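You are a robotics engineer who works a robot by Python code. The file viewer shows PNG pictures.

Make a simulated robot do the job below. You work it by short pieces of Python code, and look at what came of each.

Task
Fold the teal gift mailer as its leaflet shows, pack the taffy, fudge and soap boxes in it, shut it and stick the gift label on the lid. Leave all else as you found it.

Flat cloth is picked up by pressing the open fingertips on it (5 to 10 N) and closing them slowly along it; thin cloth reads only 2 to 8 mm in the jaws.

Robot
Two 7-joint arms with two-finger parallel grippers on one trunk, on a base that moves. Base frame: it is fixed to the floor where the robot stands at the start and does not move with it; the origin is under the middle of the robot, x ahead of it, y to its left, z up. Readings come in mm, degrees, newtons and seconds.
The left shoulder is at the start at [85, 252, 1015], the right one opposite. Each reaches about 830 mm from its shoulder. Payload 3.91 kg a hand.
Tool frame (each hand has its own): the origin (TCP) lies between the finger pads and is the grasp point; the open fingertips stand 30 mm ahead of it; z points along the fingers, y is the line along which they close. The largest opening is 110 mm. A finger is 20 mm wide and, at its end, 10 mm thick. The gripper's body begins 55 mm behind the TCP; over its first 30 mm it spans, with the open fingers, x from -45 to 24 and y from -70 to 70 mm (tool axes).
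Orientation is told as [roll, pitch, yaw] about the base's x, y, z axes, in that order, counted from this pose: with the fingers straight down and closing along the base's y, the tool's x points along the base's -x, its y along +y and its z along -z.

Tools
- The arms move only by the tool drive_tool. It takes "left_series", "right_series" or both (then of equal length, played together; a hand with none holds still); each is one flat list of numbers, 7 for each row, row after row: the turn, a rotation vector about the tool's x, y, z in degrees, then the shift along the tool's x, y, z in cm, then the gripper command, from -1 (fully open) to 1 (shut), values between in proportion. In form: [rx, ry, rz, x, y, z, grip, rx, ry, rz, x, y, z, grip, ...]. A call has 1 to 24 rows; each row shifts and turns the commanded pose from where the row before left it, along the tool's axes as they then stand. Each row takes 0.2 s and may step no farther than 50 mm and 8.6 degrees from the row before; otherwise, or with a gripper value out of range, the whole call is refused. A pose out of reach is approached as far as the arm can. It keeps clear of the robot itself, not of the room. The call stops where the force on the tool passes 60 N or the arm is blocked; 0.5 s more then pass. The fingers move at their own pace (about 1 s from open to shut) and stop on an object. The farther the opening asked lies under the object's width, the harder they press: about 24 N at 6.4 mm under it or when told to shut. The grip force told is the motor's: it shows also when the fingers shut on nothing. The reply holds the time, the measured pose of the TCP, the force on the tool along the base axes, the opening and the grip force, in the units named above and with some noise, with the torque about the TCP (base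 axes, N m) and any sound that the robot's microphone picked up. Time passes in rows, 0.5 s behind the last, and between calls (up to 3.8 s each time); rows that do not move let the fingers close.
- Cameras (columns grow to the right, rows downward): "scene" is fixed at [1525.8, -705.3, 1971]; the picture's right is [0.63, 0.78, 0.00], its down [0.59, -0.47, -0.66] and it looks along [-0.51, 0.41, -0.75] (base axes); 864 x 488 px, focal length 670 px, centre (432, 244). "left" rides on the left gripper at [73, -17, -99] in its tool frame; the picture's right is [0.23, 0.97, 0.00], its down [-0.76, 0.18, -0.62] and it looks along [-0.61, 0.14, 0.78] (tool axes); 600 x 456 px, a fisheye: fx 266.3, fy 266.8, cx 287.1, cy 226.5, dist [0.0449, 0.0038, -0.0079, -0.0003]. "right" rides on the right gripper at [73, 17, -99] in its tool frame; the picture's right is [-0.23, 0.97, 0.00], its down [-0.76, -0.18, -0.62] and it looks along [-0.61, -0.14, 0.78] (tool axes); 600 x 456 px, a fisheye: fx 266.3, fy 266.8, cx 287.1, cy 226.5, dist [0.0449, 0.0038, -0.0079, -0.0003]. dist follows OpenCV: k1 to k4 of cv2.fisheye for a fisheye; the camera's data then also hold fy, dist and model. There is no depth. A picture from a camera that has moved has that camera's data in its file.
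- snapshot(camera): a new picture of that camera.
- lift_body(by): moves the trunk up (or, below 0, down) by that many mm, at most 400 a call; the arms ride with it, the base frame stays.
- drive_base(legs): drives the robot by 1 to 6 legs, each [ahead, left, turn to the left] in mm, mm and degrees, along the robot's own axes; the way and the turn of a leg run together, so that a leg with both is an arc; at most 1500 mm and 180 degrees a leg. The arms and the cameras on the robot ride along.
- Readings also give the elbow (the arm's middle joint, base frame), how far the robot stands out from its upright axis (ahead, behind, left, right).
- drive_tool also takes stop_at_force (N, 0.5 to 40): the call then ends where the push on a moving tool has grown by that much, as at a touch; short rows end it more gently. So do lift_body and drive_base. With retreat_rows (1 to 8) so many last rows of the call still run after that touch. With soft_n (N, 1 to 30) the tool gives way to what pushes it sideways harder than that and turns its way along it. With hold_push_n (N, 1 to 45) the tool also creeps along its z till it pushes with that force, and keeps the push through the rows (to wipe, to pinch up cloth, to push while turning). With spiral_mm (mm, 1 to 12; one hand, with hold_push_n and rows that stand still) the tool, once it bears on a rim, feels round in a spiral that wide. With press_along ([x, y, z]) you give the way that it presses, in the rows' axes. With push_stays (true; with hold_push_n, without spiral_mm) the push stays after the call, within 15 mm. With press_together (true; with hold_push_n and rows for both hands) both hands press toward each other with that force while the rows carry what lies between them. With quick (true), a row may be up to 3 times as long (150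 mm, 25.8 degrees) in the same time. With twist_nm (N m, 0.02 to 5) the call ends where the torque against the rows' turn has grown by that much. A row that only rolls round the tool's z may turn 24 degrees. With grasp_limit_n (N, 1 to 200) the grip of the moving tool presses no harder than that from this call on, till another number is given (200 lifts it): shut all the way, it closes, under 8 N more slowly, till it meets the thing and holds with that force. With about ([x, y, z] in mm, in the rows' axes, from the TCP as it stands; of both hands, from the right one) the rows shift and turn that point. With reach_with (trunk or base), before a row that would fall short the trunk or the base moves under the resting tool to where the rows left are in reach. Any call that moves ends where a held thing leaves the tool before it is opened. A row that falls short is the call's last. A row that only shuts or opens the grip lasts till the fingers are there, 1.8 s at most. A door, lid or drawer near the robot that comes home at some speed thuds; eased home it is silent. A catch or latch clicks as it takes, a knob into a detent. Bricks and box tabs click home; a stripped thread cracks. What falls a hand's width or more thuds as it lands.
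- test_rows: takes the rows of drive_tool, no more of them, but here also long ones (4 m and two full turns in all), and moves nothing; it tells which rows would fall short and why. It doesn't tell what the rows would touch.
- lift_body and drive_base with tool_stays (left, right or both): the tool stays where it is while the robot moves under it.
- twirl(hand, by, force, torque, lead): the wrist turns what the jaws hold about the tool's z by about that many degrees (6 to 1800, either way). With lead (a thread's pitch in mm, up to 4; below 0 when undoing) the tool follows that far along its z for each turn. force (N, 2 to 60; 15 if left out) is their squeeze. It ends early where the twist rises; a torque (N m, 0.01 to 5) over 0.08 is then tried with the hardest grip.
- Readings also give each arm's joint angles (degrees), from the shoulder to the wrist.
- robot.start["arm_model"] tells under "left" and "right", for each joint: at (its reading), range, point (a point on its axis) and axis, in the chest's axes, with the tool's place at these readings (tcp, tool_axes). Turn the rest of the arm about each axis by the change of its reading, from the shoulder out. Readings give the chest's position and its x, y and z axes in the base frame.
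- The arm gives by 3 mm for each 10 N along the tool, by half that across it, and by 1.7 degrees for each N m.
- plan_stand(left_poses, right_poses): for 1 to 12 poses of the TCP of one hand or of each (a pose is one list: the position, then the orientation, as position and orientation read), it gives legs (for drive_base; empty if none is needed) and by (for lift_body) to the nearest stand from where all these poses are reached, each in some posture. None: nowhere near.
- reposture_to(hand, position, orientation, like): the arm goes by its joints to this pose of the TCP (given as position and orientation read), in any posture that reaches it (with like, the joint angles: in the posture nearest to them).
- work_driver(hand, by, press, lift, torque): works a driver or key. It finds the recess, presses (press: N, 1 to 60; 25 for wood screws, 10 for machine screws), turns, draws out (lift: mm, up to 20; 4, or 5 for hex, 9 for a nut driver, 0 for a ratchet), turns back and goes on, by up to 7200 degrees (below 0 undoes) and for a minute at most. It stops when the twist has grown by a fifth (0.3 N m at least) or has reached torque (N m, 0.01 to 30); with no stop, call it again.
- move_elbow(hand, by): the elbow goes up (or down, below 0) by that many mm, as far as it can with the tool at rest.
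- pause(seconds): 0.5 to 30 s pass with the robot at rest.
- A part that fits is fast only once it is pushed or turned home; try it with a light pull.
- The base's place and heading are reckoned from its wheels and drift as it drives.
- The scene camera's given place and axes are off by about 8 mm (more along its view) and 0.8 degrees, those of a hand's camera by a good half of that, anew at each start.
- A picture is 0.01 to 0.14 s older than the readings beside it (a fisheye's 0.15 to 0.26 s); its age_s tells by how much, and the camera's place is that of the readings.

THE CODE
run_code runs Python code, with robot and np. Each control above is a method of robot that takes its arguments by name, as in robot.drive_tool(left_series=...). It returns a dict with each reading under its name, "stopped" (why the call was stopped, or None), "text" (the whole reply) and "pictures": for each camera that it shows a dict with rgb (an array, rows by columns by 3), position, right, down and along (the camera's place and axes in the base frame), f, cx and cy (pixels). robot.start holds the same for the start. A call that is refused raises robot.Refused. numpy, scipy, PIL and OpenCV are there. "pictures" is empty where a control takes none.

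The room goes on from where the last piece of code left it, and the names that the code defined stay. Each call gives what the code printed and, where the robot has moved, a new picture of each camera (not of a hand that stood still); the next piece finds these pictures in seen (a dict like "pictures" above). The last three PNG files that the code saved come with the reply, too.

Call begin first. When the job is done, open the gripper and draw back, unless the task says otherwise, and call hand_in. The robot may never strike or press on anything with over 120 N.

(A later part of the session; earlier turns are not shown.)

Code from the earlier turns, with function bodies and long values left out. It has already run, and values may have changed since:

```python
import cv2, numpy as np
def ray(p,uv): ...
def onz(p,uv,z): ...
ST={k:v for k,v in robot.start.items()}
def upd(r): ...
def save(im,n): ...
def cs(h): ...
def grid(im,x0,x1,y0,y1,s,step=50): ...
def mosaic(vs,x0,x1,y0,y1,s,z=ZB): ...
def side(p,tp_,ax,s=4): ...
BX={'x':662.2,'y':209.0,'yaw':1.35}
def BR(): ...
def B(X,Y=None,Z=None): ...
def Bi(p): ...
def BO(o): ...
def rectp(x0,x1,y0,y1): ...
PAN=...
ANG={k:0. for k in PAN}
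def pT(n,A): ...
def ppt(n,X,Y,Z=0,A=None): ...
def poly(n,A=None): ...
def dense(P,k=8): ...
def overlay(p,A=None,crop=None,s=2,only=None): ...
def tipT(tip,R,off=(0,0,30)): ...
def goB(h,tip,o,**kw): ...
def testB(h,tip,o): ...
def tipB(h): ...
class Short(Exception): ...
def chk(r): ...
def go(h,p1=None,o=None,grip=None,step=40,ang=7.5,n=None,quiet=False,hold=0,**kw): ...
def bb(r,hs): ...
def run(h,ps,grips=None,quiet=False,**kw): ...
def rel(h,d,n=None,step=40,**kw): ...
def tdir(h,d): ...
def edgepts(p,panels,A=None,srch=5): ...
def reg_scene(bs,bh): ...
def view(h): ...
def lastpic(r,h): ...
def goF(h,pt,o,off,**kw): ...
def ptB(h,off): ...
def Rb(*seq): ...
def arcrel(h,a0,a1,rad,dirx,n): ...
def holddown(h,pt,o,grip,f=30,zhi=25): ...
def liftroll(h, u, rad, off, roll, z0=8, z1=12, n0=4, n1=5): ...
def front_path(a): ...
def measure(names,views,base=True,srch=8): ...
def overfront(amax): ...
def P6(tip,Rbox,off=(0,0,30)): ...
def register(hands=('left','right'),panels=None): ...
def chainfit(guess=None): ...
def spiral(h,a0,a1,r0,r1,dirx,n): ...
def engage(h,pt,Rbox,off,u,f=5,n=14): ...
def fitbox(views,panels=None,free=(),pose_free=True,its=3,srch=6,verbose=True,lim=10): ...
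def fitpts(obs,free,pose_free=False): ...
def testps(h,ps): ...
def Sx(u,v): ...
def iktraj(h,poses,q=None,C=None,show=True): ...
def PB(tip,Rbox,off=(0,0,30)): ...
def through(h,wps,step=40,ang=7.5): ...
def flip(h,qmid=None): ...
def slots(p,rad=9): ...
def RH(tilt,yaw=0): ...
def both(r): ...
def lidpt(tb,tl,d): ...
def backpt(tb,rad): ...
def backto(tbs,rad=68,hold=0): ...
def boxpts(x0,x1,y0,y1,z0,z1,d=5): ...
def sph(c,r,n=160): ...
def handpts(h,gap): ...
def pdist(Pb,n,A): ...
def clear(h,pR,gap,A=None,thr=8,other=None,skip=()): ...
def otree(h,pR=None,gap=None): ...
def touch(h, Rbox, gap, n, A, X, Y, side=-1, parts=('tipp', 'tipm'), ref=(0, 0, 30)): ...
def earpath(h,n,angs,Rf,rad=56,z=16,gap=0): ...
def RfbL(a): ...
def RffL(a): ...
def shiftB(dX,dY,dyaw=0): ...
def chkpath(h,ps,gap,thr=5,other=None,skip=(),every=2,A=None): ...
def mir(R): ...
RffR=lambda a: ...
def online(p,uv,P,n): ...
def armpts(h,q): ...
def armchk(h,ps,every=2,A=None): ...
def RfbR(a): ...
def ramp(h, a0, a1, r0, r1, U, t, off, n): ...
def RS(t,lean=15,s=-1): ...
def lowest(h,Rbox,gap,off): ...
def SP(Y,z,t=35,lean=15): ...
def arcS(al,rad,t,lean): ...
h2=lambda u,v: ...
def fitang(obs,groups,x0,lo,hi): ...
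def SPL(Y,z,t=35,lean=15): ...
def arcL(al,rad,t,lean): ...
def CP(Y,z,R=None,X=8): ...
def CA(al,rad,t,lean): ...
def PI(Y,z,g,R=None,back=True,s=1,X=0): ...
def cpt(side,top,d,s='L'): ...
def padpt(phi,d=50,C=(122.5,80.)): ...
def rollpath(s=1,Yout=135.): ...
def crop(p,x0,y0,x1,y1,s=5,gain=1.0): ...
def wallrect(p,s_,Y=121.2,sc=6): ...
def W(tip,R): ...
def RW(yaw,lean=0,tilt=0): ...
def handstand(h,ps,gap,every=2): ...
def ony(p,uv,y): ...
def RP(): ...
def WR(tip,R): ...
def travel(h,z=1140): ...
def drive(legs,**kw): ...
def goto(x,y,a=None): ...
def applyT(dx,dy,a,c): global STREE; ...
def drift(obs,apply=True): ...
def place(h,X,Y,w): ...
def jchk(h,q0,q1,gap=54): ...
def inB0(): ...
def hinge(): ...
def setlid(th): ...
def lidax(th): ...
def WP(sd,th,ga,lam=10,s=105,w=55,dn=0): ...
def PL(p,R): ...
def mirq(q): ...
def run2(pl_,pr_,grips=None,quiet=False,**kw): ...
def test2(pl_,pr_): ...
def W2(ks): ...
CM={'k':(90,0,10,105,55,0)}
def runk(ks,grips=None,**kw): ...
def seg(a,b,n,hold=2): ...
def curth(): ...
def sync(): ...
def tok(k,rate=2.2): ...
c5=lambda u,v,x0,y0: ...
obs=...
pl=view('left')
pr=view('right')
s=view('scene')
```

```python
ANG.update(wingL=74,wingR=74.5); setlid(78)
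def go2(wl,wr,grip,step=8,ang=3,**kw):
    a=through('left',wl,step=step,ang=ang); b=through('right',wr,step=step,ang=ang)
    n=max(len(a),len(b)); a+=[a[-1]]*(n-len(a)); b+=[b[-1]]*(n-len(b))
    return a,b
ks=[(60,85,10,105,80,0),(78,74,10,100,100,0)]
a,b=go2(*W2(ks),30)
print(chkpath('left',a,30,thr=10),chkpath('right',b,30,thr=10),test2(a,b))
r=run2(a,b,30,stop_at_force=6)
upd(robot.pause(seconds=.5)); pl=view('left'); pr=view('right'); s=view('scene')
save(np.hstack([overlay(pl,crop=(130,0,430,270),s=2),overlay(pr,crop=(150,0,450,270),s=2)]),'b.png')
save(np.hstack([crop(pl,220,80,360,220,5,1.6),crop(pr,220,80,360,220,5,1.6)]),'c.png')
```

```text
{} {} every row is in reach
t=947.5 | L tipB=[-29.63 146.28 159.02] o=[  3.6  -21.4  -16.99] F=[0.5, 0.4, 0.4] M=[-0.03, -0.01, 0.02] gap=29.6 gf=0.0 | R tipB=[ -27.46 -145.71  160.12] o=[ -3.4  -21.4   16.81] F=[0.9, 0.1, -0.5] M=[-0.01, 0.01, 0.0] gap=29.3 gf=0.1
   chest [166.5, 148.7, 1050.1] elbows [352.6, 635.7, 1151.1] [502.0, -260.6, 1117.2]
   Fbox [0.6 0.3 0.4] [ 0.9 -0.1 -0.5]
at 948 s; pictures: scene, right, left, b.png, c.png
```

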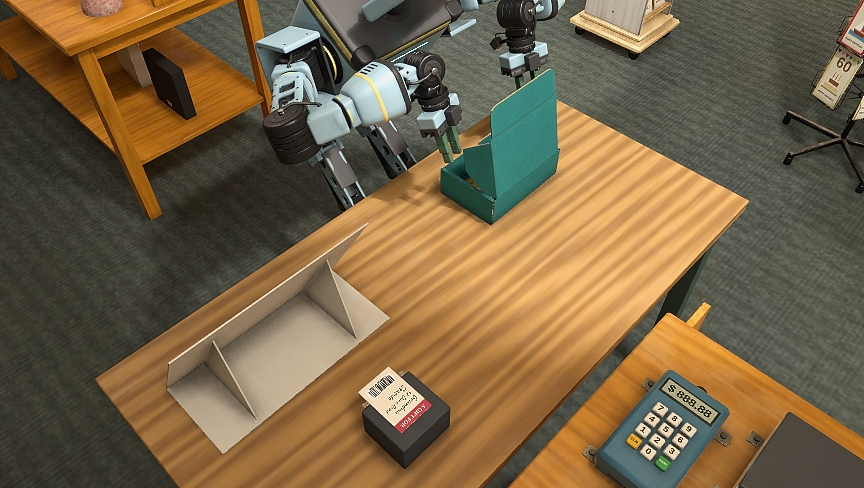

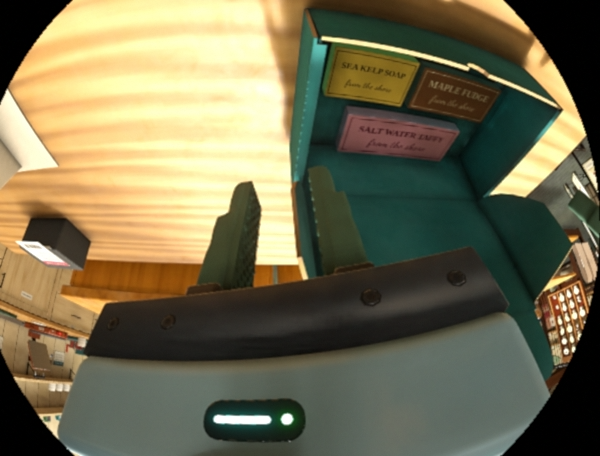

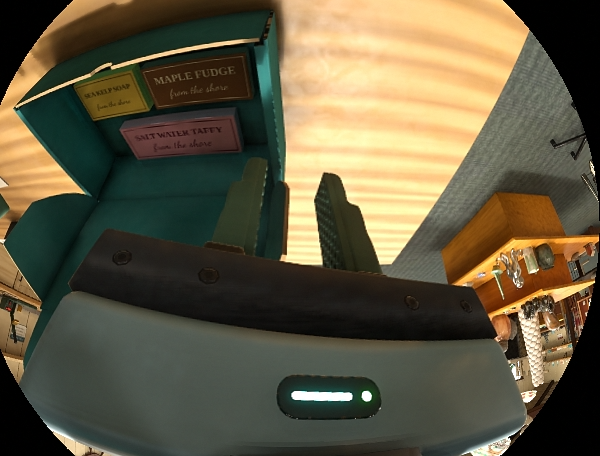

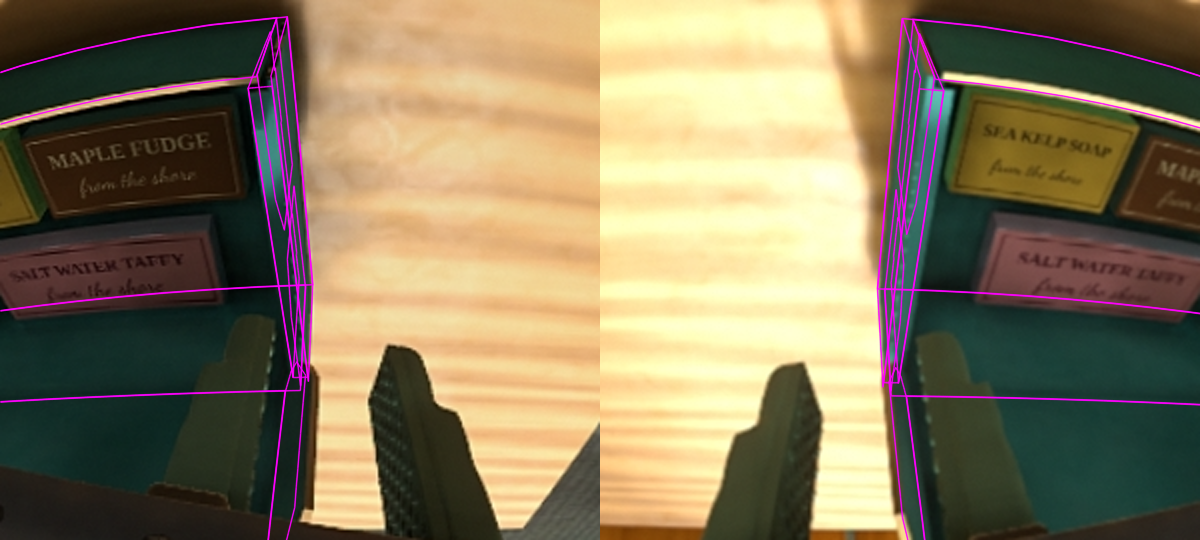

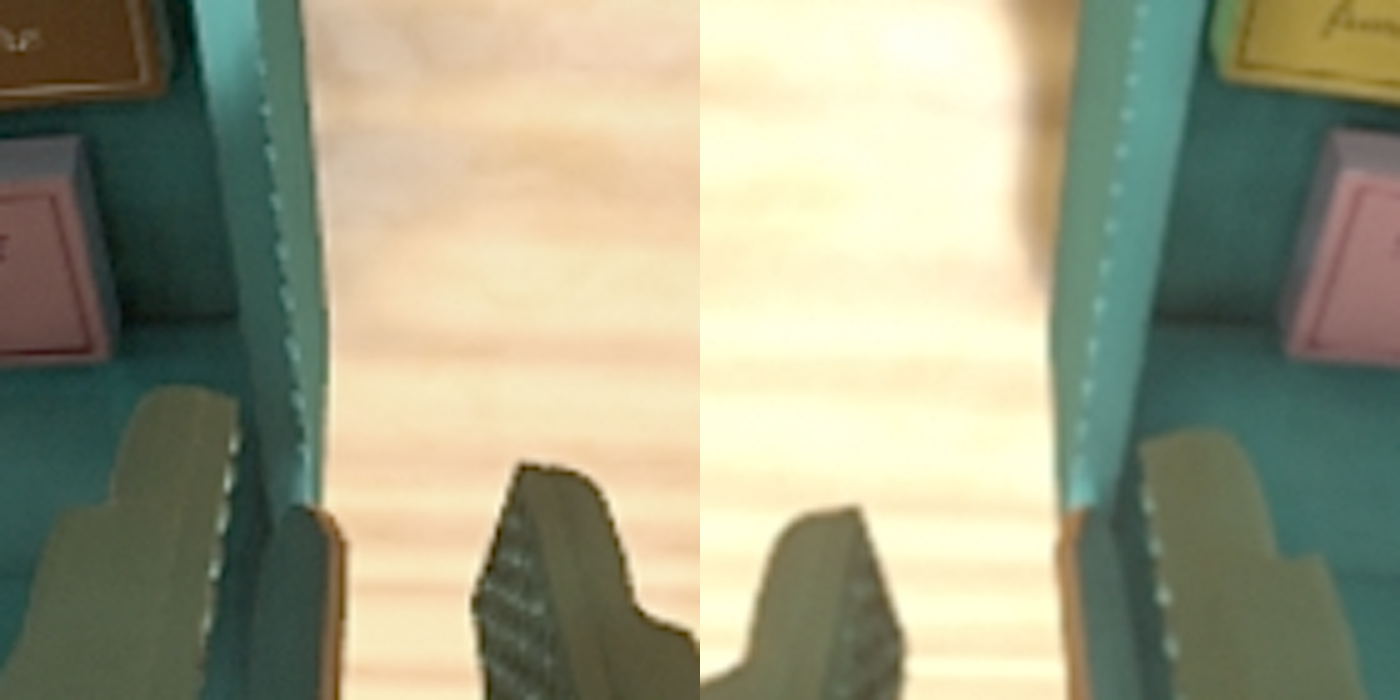

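```python
ANG.update(wingL=71.5,wingR=73.5)
a,b=go2(*W2([(78,72.5,10,100,52,0)]),30,step=5)
r=run2(a,b,30,stop_at_force=4)
if not r['stopped']:
    CM['k']=(78,72.5,10,100,52,0)
    r=runk([CM['k']]*10,[24,18,12,6,0,0,0,0,0,0],grasp_limit_n=8); print(r['left_grip_force'],r['right_grip_force'])
    ok=tok((86,74,10,100,52,0),1.0) and tok((86,99,10,100,52,0),1.3)
    print(ST['left_grip_force'],ST['right_grip_force'])
    setlid(86); ANG.update(wingL=98,wingR=98); upd(robot.pause(seconds=.5)); pl=view('left'); pr=view('right'); s=view('scene')
    save(np.hstack([overlay(pl,crop=(0,0,420,300),s=2),overlay(pr,crop=(180,0,600,300),s=2)]),'b.png'); save(overlay(s,crop=(370,0,720,300),s=3),'a.png')
```

```text
t=950.4 | L tipB=[ 17.79 133.99 169.74] o=[  4.   -21.4  -18.59] F=[0.5, -0.3, 0.3] M=[-0.01, -0.02, 0.0] gap=29.6 gf=0.0 | R tipB=[  14.8  -131.94  169.97] o=[ -3.8  -21.6   18.81] F=[-1.5, 0.4, 0.2] M=[0.02, 0.03, -0.02] gap=29.3 gf=0.1
   chest [166.5, 147.4, 1049.8] elbows [371.1, 616.0, 1151.7] [514.2, -233.3, 1115.6]
   Fbox [ 0.4 -0.4  0.3] [-1.4  0.7  0.2]
t=953.2 k=[78.  72.5] | l err [1.  0.3 0.7] F [ 0.  -0.2  0. ] M [-0.02 -0.03 -0.07] gap 2.7 | r err [-1.6  1.2  0.4] F [-0.   0.8  0. ] M [0.   0.01 0.1 ] gap 3.0 []
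7.8 9.7
t=955.4 k=[86 74] | l err [-0.9 -1.   0. ] F [-0.3 -2.6  1.4] M [ 0.02  0.03 -0.14] gap 2.7 | r err [-1.1 -0.7 -1.2] F [ 0.3  2.3 -1.4] M [-0.01  0.03  0.13] gap 3.0 []
t=960.0 k=[86 99] | l err [ 0.2 -0.1  1.1] F [-0.4 -1.8 -0.1] M [-0.01 -0.06 -0.12] gap 2.7 | r err [ 0.6 -1.  -1.1] F [ 0.4  0.4 -0.4] M [0.06 0.03 0.08] gap 3.0 []
8.9 9.3
at 961 s; pictures: scene, right, left, b.png, a.png
```

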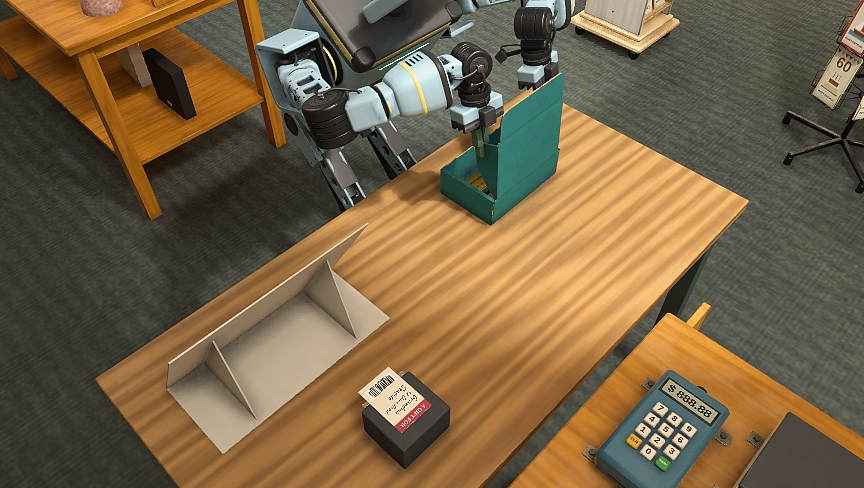

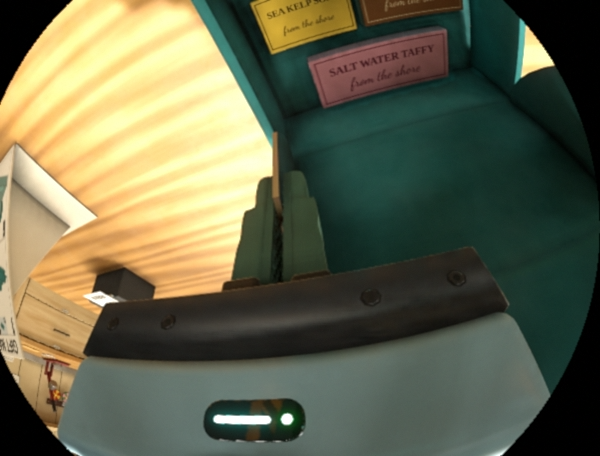

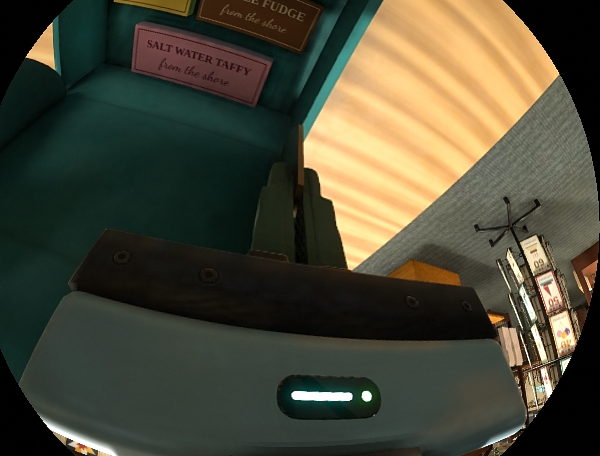

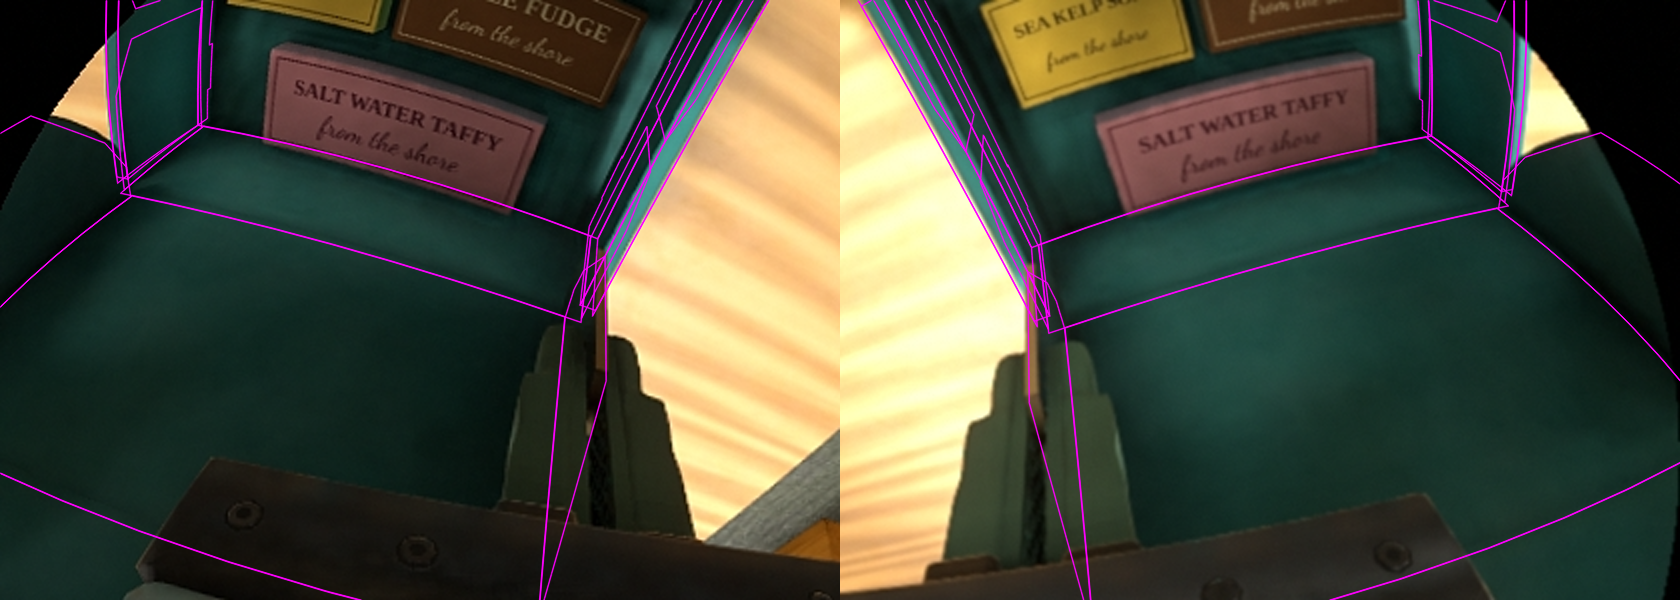

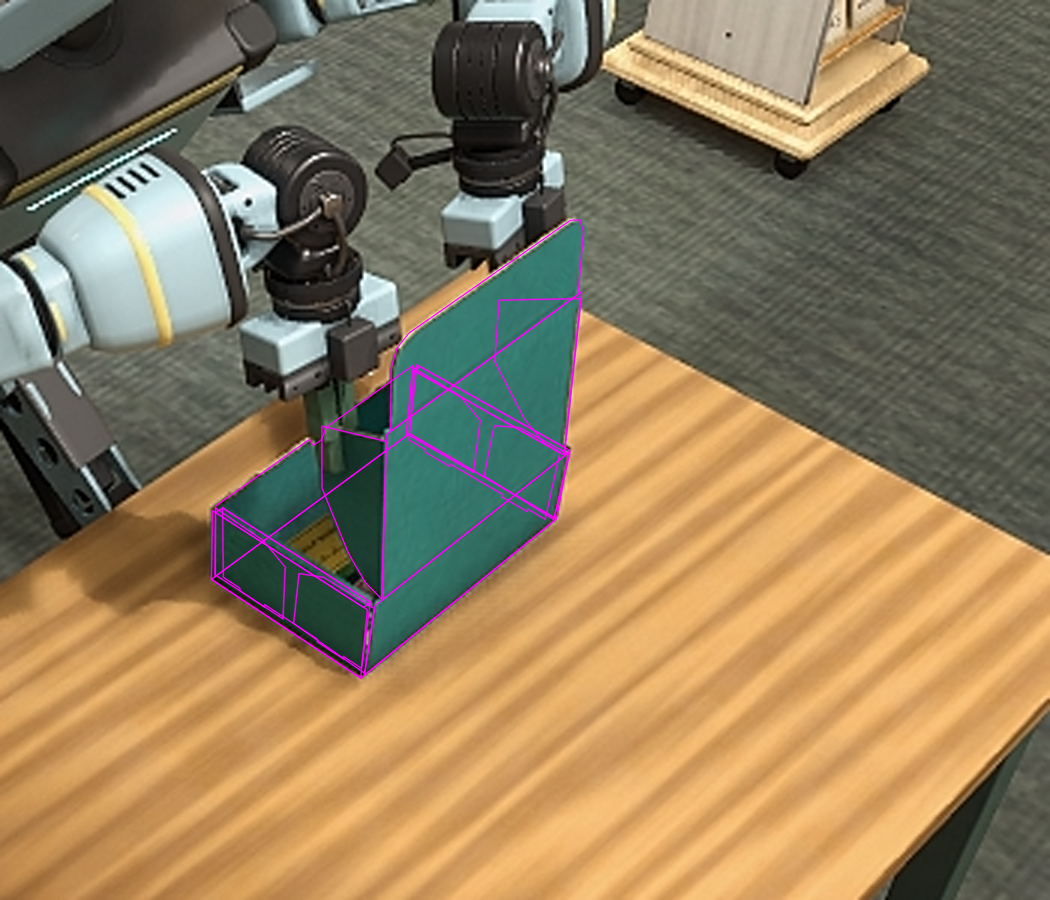

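```python
import inspect
print(PAN)
ps=view('scene'); pl=view('left'); pr=view('right')
save(crop(ps,370,0,720,300,3),'a.png'); save(np.hstack([crop(pl,0,0,600,456,1),crop(pr,0,0,600,456,1)]),'b.png')
```

```text
{'base': (None, None, None, [(-82.2, -130.5), (82.2, -130.5), (82.2, 130.5), (-82.2, 130.5)]), 'front': ('base', (-82.2, 0), (0, 1, 0), [(-82.2, -126), (-82.2, 126), (-161.2, 126), (-161.2, 11), (-151, 5), (-151, -5), (-161.2, -11), (-161.2, -126)]), 'back': ('base', (82.2, 0), (0, -1, 0), [(82.2, -126), (163.2, -126), (163.2, 126), (82.2, 126)]), 'lid': ('back', (163.2, 0), (0, -1, 0), [(163.2, -117.7), (323.2, -117.7), (323.2, 117.7), (163.2, 117.7)]), 'tuck': ('lid', (323.2, 0), (0, -1, 0), [(323.2, -113), (378, -113), (391, -107), (396.7, -94), (396.7, 94), (391, 107), (378, 113), (323.2, 113)]), 'efL': ('front', (0, 126), (1, 0, 0), [(-84.5, 126), (-84.5, 202.5), (-143, 202.5), (-156.5, 178), (-159, 126)]), 'ebL': ('back', (0, 126), (1, 0, 0), [(84.5, 126), (84.5, 202.5), (143, 202.5), (156.5, 178), (160, 126)]), 'wingL': ('lid', (0, 117.7), (1, 0, 0), [(164.5, 117.7), (169, 137), (186, 157), (232, 188.2), (291, 188.2), (317, 117.7)]), 'sideL': ('base', (0, 130.5), (1, 0, 0), [(-82.2, 130.5), (82.2, 130.5), (82.2, 208), (-82.2, 208)]), 'spL': ('sideL', (0, 208), (1, 0, 0), [(-78.5, 208), (78.5, 208), (78.5, 216), (-78.5, 216)]), 'inL': ('spL', (0, 216), (1, 0, 0), [(-78.5, 216), (-76, 292.5), (-57, 292.5), (-57, 295.5), (-29, 295.5), (-29, 292.5), (29, 292.5), (29, 295.5), (57, 295.5), (57, 292.5), (76, 292.5), (78.5, 216)]), 'efR': ('front', (0, -126), (-1, 0, 0), [(-84.5, -126), (-84.5, -202.5), (-143, -202.5), (-156.5, -178), (-159, -126)]), 'ebR': ('back', (0, -126), (-1, 0, 0), [(84.5, -126), (84.5, -202.5), (143, -202.5), (156.5, -178), (160, -126)]),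 'wingR': ('lid', (0, -117.7), (-1, 0, 0), [(164.5, -117.7), (169, -137), (186, -157), (232, -188.2), (291, -188.2), (317, -117.7)]), 'sideR': ('base', (0, -130.5), (-1, 0, 0), [(-82.2, -130.5), (82.2, -130.5), (82.2, -208), (-82.2, -208)]), 'spR': ('sideR', (0, -208), (-1, 0, 0), [(-78.5, -208), (78.5, -208), (78.5, -216), (-78.5, -216)]), 'inR': ('spR', (0, -216), (-1, 0, 0), [(-78.5, -216), (-76, -292.5), (-57, -292.5), (-57, -295.5), (-29, -295.5), (-29, -292.5), (29, -292.5), (29, -295.5), (57, -295.5), (57, -292.5), (76, -292.5), (78.5, -216)])}
at 961 s; pictures: a.png, b.png
```

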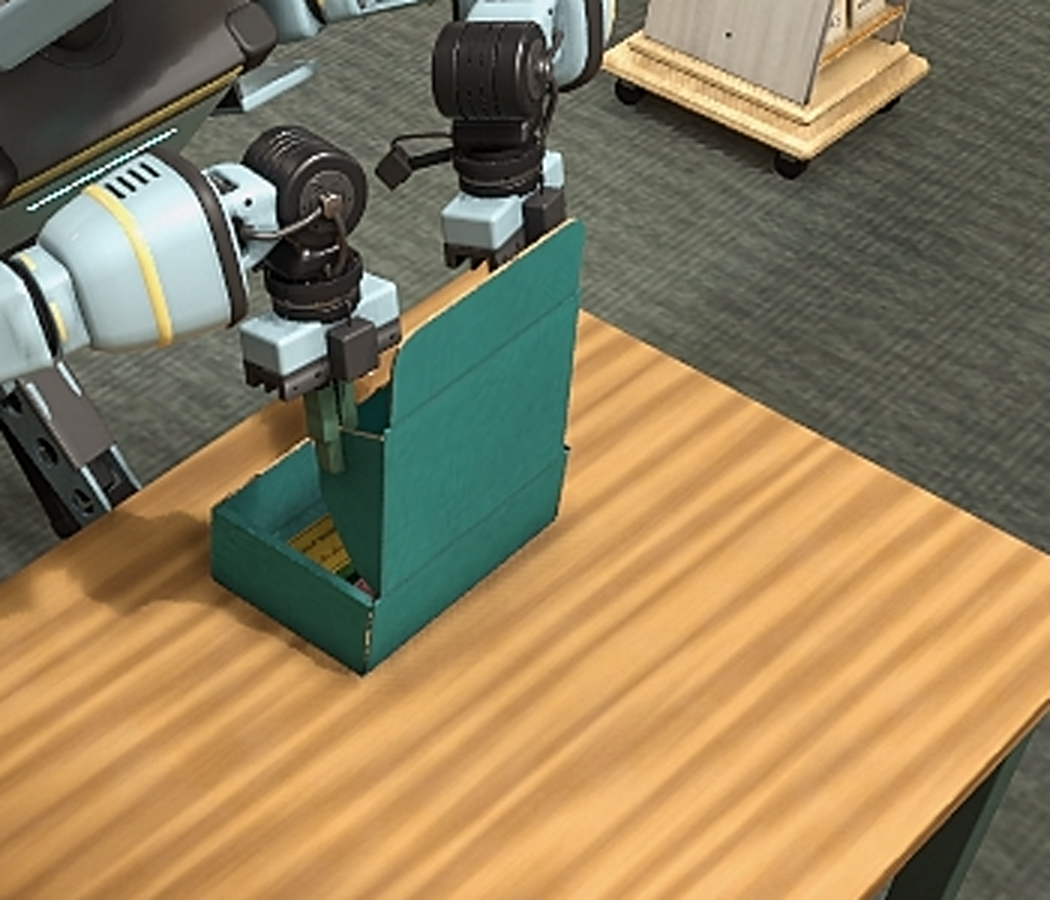

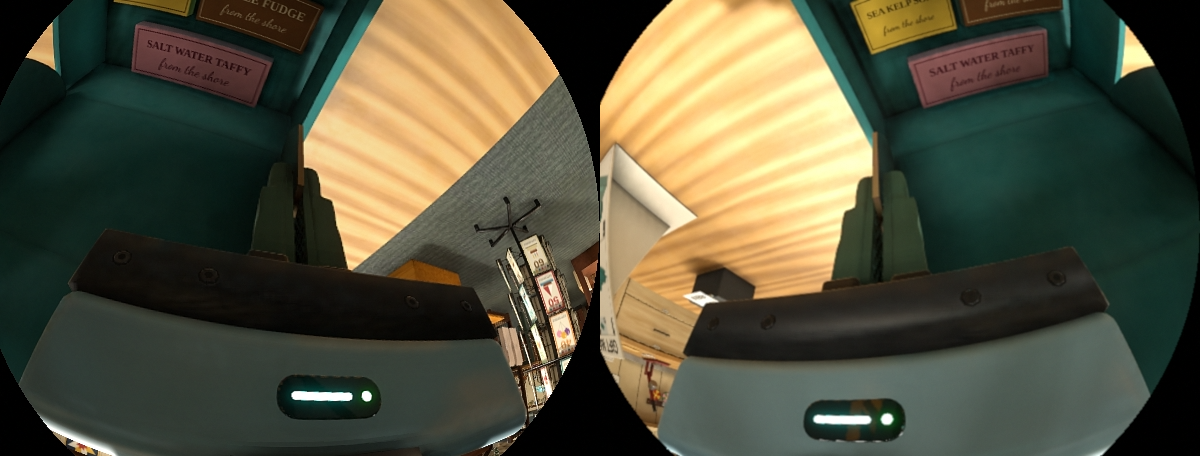

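```python
ok=tok((80,99,10,100,52,0),rate=1.2)
if ok: ok=tok((75,99,10,100,52,0),rate=1.0)
if ok: ok=tok((70,99,10,100,52,0),rate=1.0)
print(ok,CM)
setlid(CM['k'][0]); ANG['wingL']=ANG['wingR']=CM['k'][1]
ps=view('scene'); pl=view('left'); pr=view('right')
save(np.hstack([crop(ps,400,60,620,260,4),overlay(ps,crop=(400,60,620,260),s=4,only=['lid','tuck','wingR','back','sideR'])]),'a.png'); save(np.hstack([crop(pl,100,0,400,300,3,1.6),crop(pr,150,0,450,300,3,1.6)]),'b.png')
```

```text
t=962.4 k=[80 99] | l err [ 0.5 -0.   0.8] F [ 0.3 -1.8  1. ] M [-0.04 -0.04 -0.19] gap 2.8 | r err [-0.5 -1.4 -0.1] F [ 0.3  1.9 -0.4] M [-0.02 -0.08  0.2 ] gap 3.0 []
t=964.0 k=[75 99] | l err [1.  1.2 0.3] F [ 0.2 -2.   0.9] M [-0.01 -0.08 -0.17] gap 2.8 | r err [-1.3 -1.4 -0.9] F [0.3 2.8 0.1] M [-0.03 -0.09  0.2 ] gap 3.1 []
t=965.8 k=[70 99] | l err [-0.3  0.3  0. ] F [ 0.2 -1.6  2.5] M [-0.01 -0.13 -0.14] gap 2.7 | r err [-0.2 -1.3 -0.7] F [-0.1  2.7 -1.2] M [-0.02  0.    0.19] gap 3.0 []
True {'k': (70, 99, 10, 100, 52, 0)}
at 966 s; pictures: scene, right, left, a.png, b.png
```

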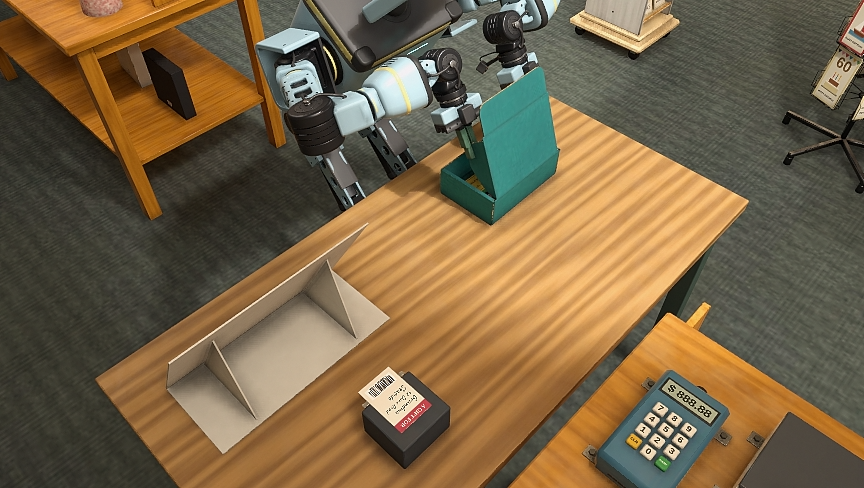

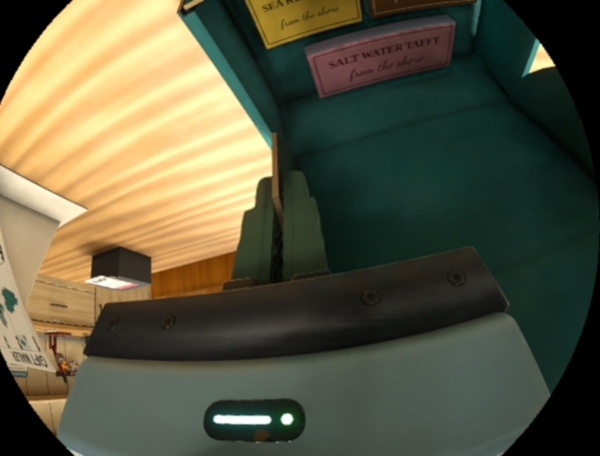

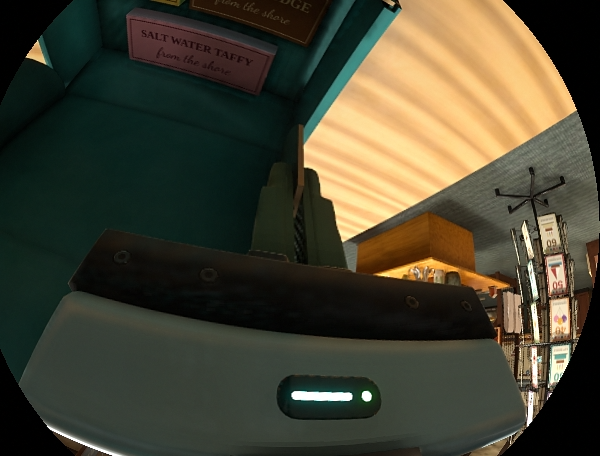

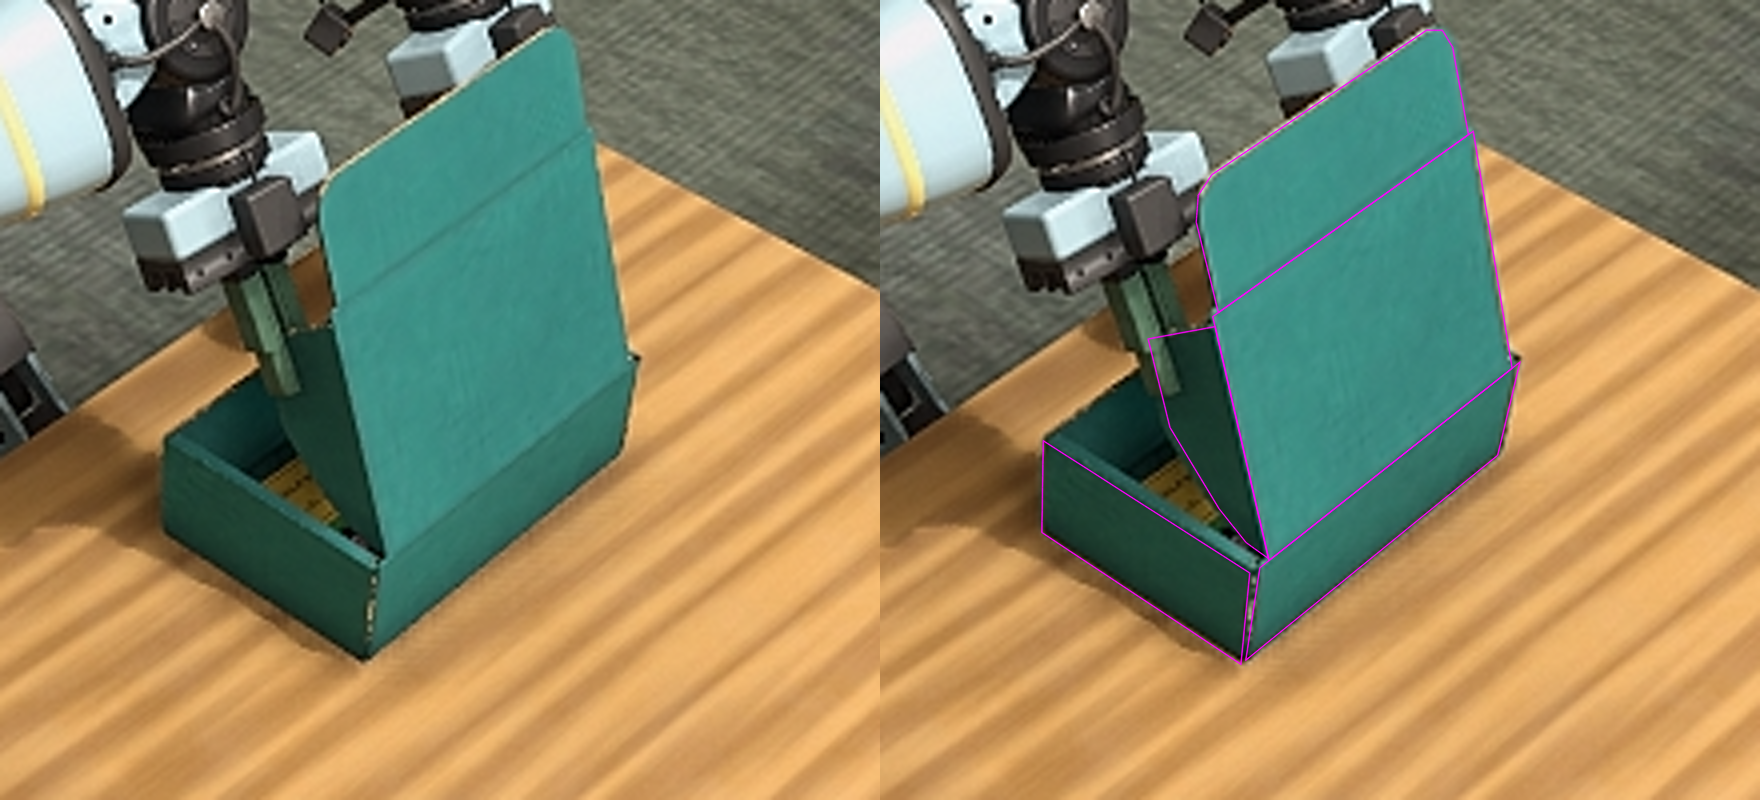

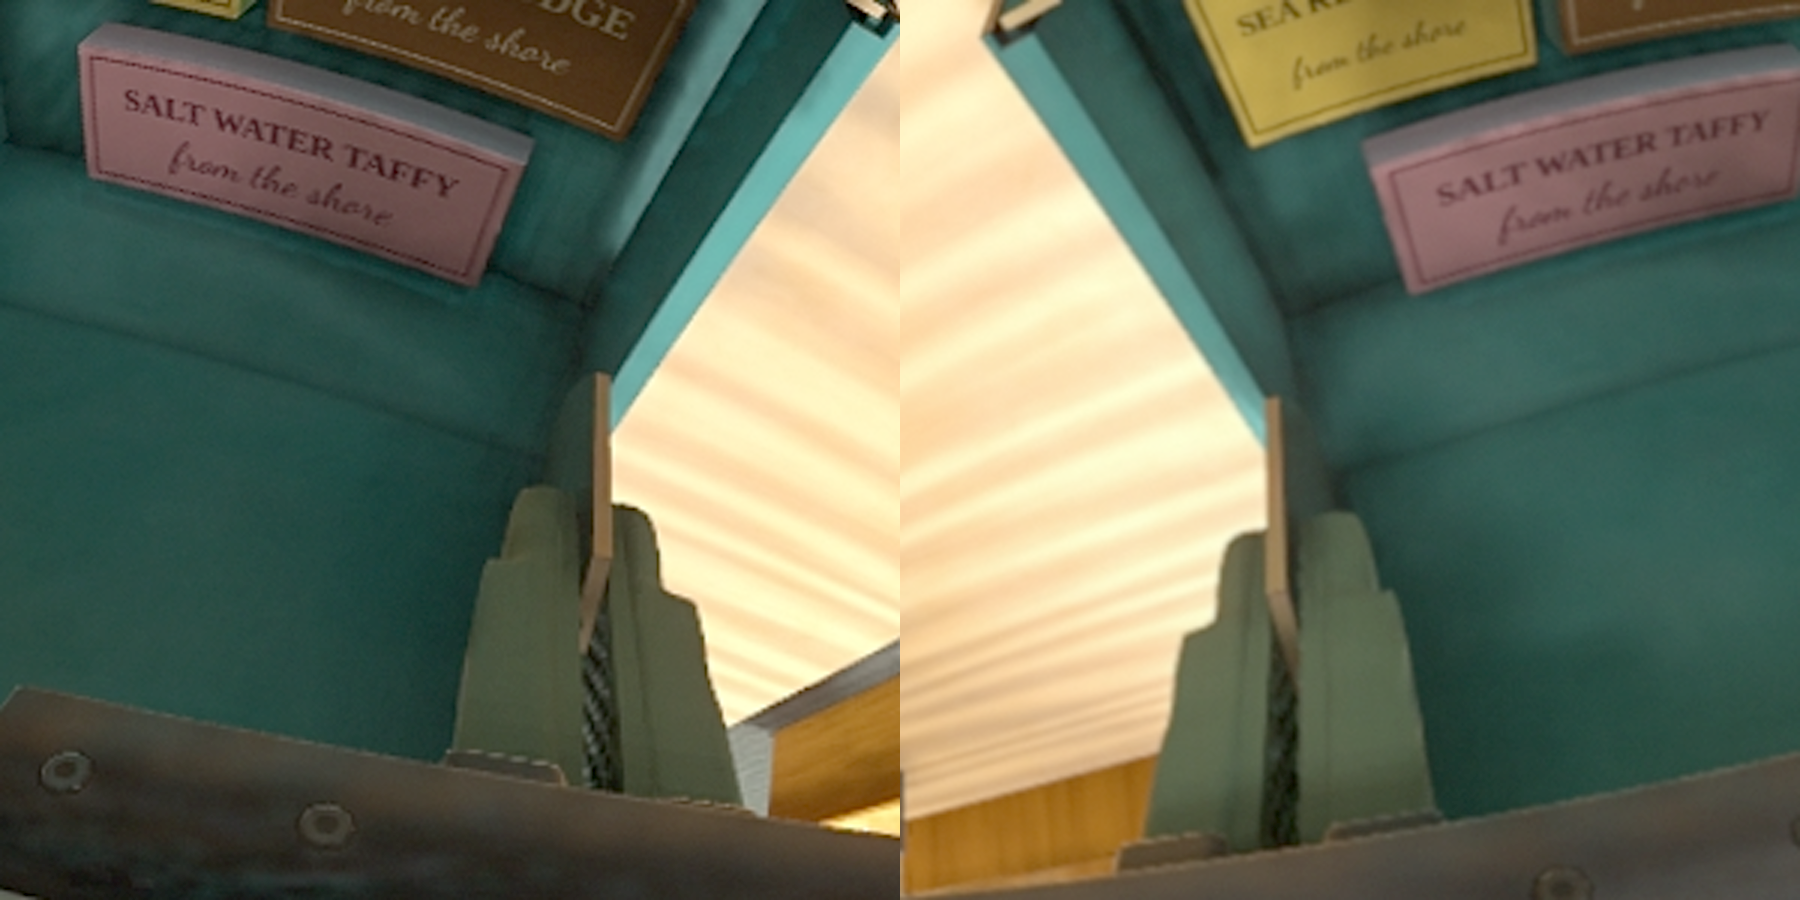

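```python
ks=[(t,97,10,100,52,0) for t in (62,54,46,42)]
L_,R_=W2(ks)
test2(L_,R_)
ok=tok((62,98,10,100,52,0),rate=1.3)
if ok: ok=tok((54,96,10,100,52,0),rate=1.3)
print(ok,CM)
```

```text
t=967.8 k=[62 98] | l err [-0.7  1.   1. ] F [ 0.4 -1.9  1.3] M [ 0.05 -0.11 -0.2 ] gap 2.9 | r err [ 0.4 -1.8  0.8] F [0.2 2.7 0.7] M [-0.08 -0.07  0.15] gap 3.0 []
t=969.8 k=[54 96] | l err [1.4 0.3 0.8] F [ 0.3 -2.   3.2] M [ 0.04  0.   -0.16] gap 2.6 | r err [ 0.1 -0.9 -1. ] F [-0.8  2.7 -1. ] M [-0.13 -0.17  0.1 ] gap 3.0 []
True {'k': (54, 96, 10, 100, 52, 0)}
at 970 s; pictures: scene, right, left
```

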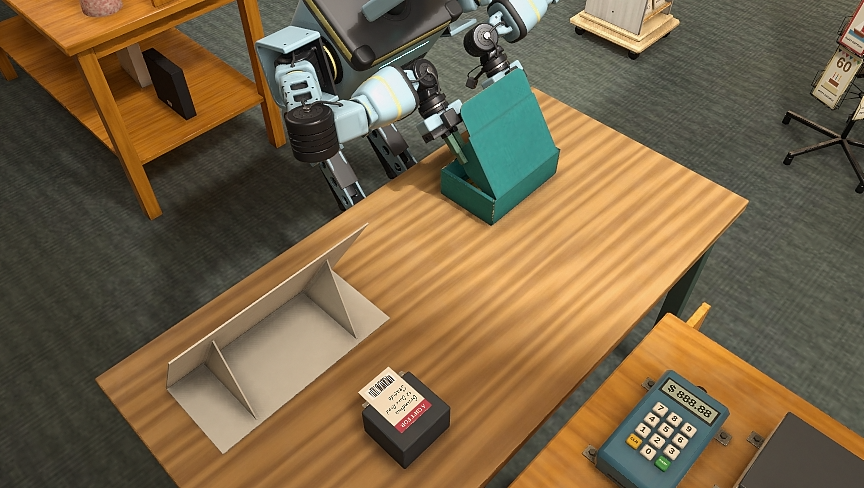

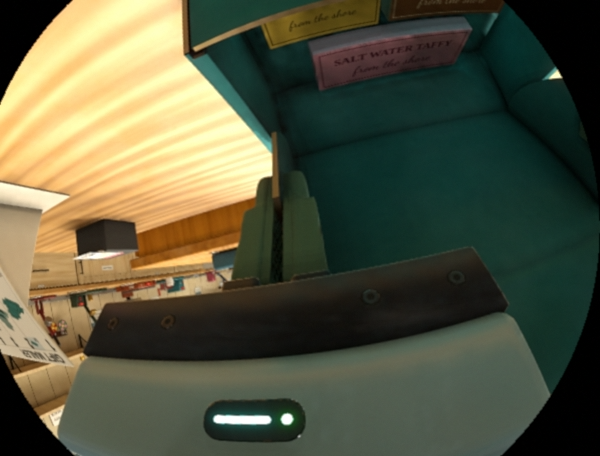

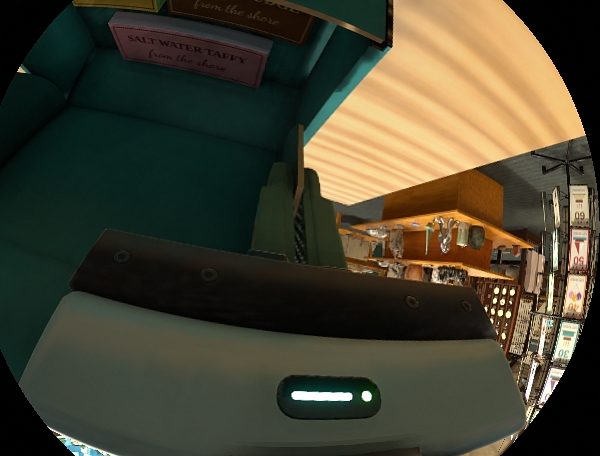

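```python
ks=[(t,94,10,100,52,0) for t in (50,46,42)]
L_,R_=W2(ks)
print(test2(L_,R_))
print([ST[h+'_joints'] if h+'_joints' in ST else None for h in('left','right')]); print(list(ST.keys()))
```

```text
every row is in reach
[None, None]
['stopped', 'text', 'time_s', 'left_position', 'left_orientation', 'left_contact_force', 'left_moment', 'left_finger_gap', 'left_grip_force', 'left_joint angles', 'left_elbow', 'right_position', 'right_orientation', 'right_contact_force', 'right_moment', 'right_finger_gap', 'right_grip_force', 'right_joint angles', 'right_elbow', 'trunk travel left (down, up)', 'robot x, y, heading', 'stands out', 'chest position', 'chest axes', 'pictures', 'arm_model', "right joints allow a turn about the tool's z of", 'left_mean force', 'right_mean force', "left joints allow a turn about the tool's z of", 'stopped in row 8 (left hand)', 'left hand out of reach, approached as far as the arm can', 'right hand out of reach, approached as far as the arm can', 'left_still pressing with', 'stopped in row 12 (right hand)', 'stopped in row 5 (right hand)', 'stopped in row 7 (right hand)', 'stopped in row 8 (right hand)', 'stopped in row 5 (left hand)', 'stopped in row 9 (right hand)', 'stopped in row 6 (right hand)', 'right_still pressing with', 'stopped in row 11 (left hand)', 'stops so far', 'stopped in row 10 (right hand)', 'heard', 'stopped in row 6 (left hand)']
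at 970 s; pictures: scene
```

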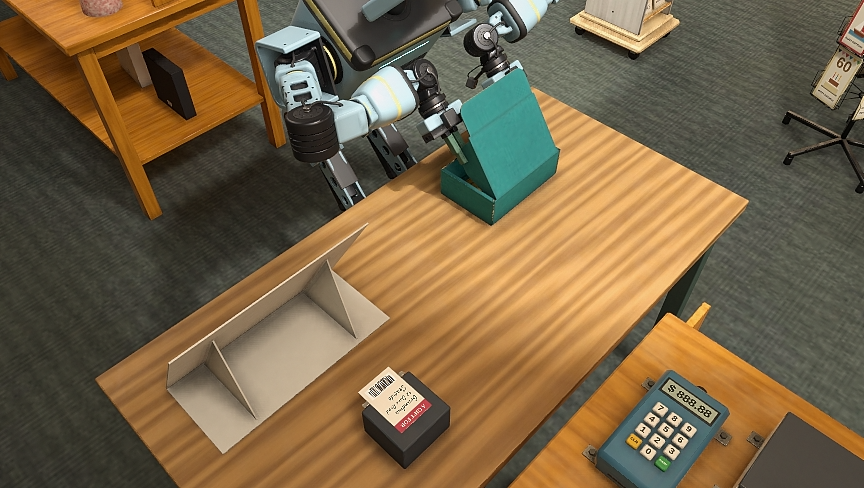

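```python
ok=tok((44,94,10,100,52,0),rate=1.3)
if ok:
    r=runk([CM['k']]*3,grips=[20]*3)
    r=runk([CM['k']]*3,grips=[20]*3)
print(ST['left_joint angles'],ST['right_joint angles'])
setlid(CM['k'][0]); ANG['wingL']=ANG['wingR']=CM['k'][1]
ps=view('scene')
save(np.hstack([crop(ps,400,60,620,260,4),overlay(ps,crop=(400,60,620,260),s=4,only=['lid','tuck','wingR','back','sideR'])]),'a.png')
```

```text
t=972.0 k=[44 94] | l err [-0.9  1.2  0.4] F [-1.1 -2.3  1.2] M [ 0.11  0.01 -0.17] gap 2.7 | r err [-1.7 -1.4  1.4] F [0.4 2.8 1.4] M [-0.19 -0.15  0.14] gap 3.1 []
t=973.0 k=[44 94] | l err [-0.1  0.9 -1.1] F [ 0.  -0.4  0.4] M [ 0.01  0.02 -0.01] gap 19.7 | r err [-1.6 -1.1 -0. ] F [0.1 0.7 0.4] M [-0.   -0.02  0.  ] gap 20.0 []
t=973.6 k=[44 94] | l err [-0.1  0.9 -1.1] F [0.2 0.2 0. ] M [ 0.02 -0.02  0.04] gap 19.7 | r err [-1.6 -1.  -0. ] F [ 0.  -0.3  0.1] M [-0.01  0.   -0.02] gap 20.0 []
[147.8, 29.0, -112.8, 141.2, 44.2, -92.5, 122.8] [137.1, 34.0, -103.2, 141.3, 39.1, -95.2, 111.7]
at 974 s; pictures: scene, right, left, a.png
```

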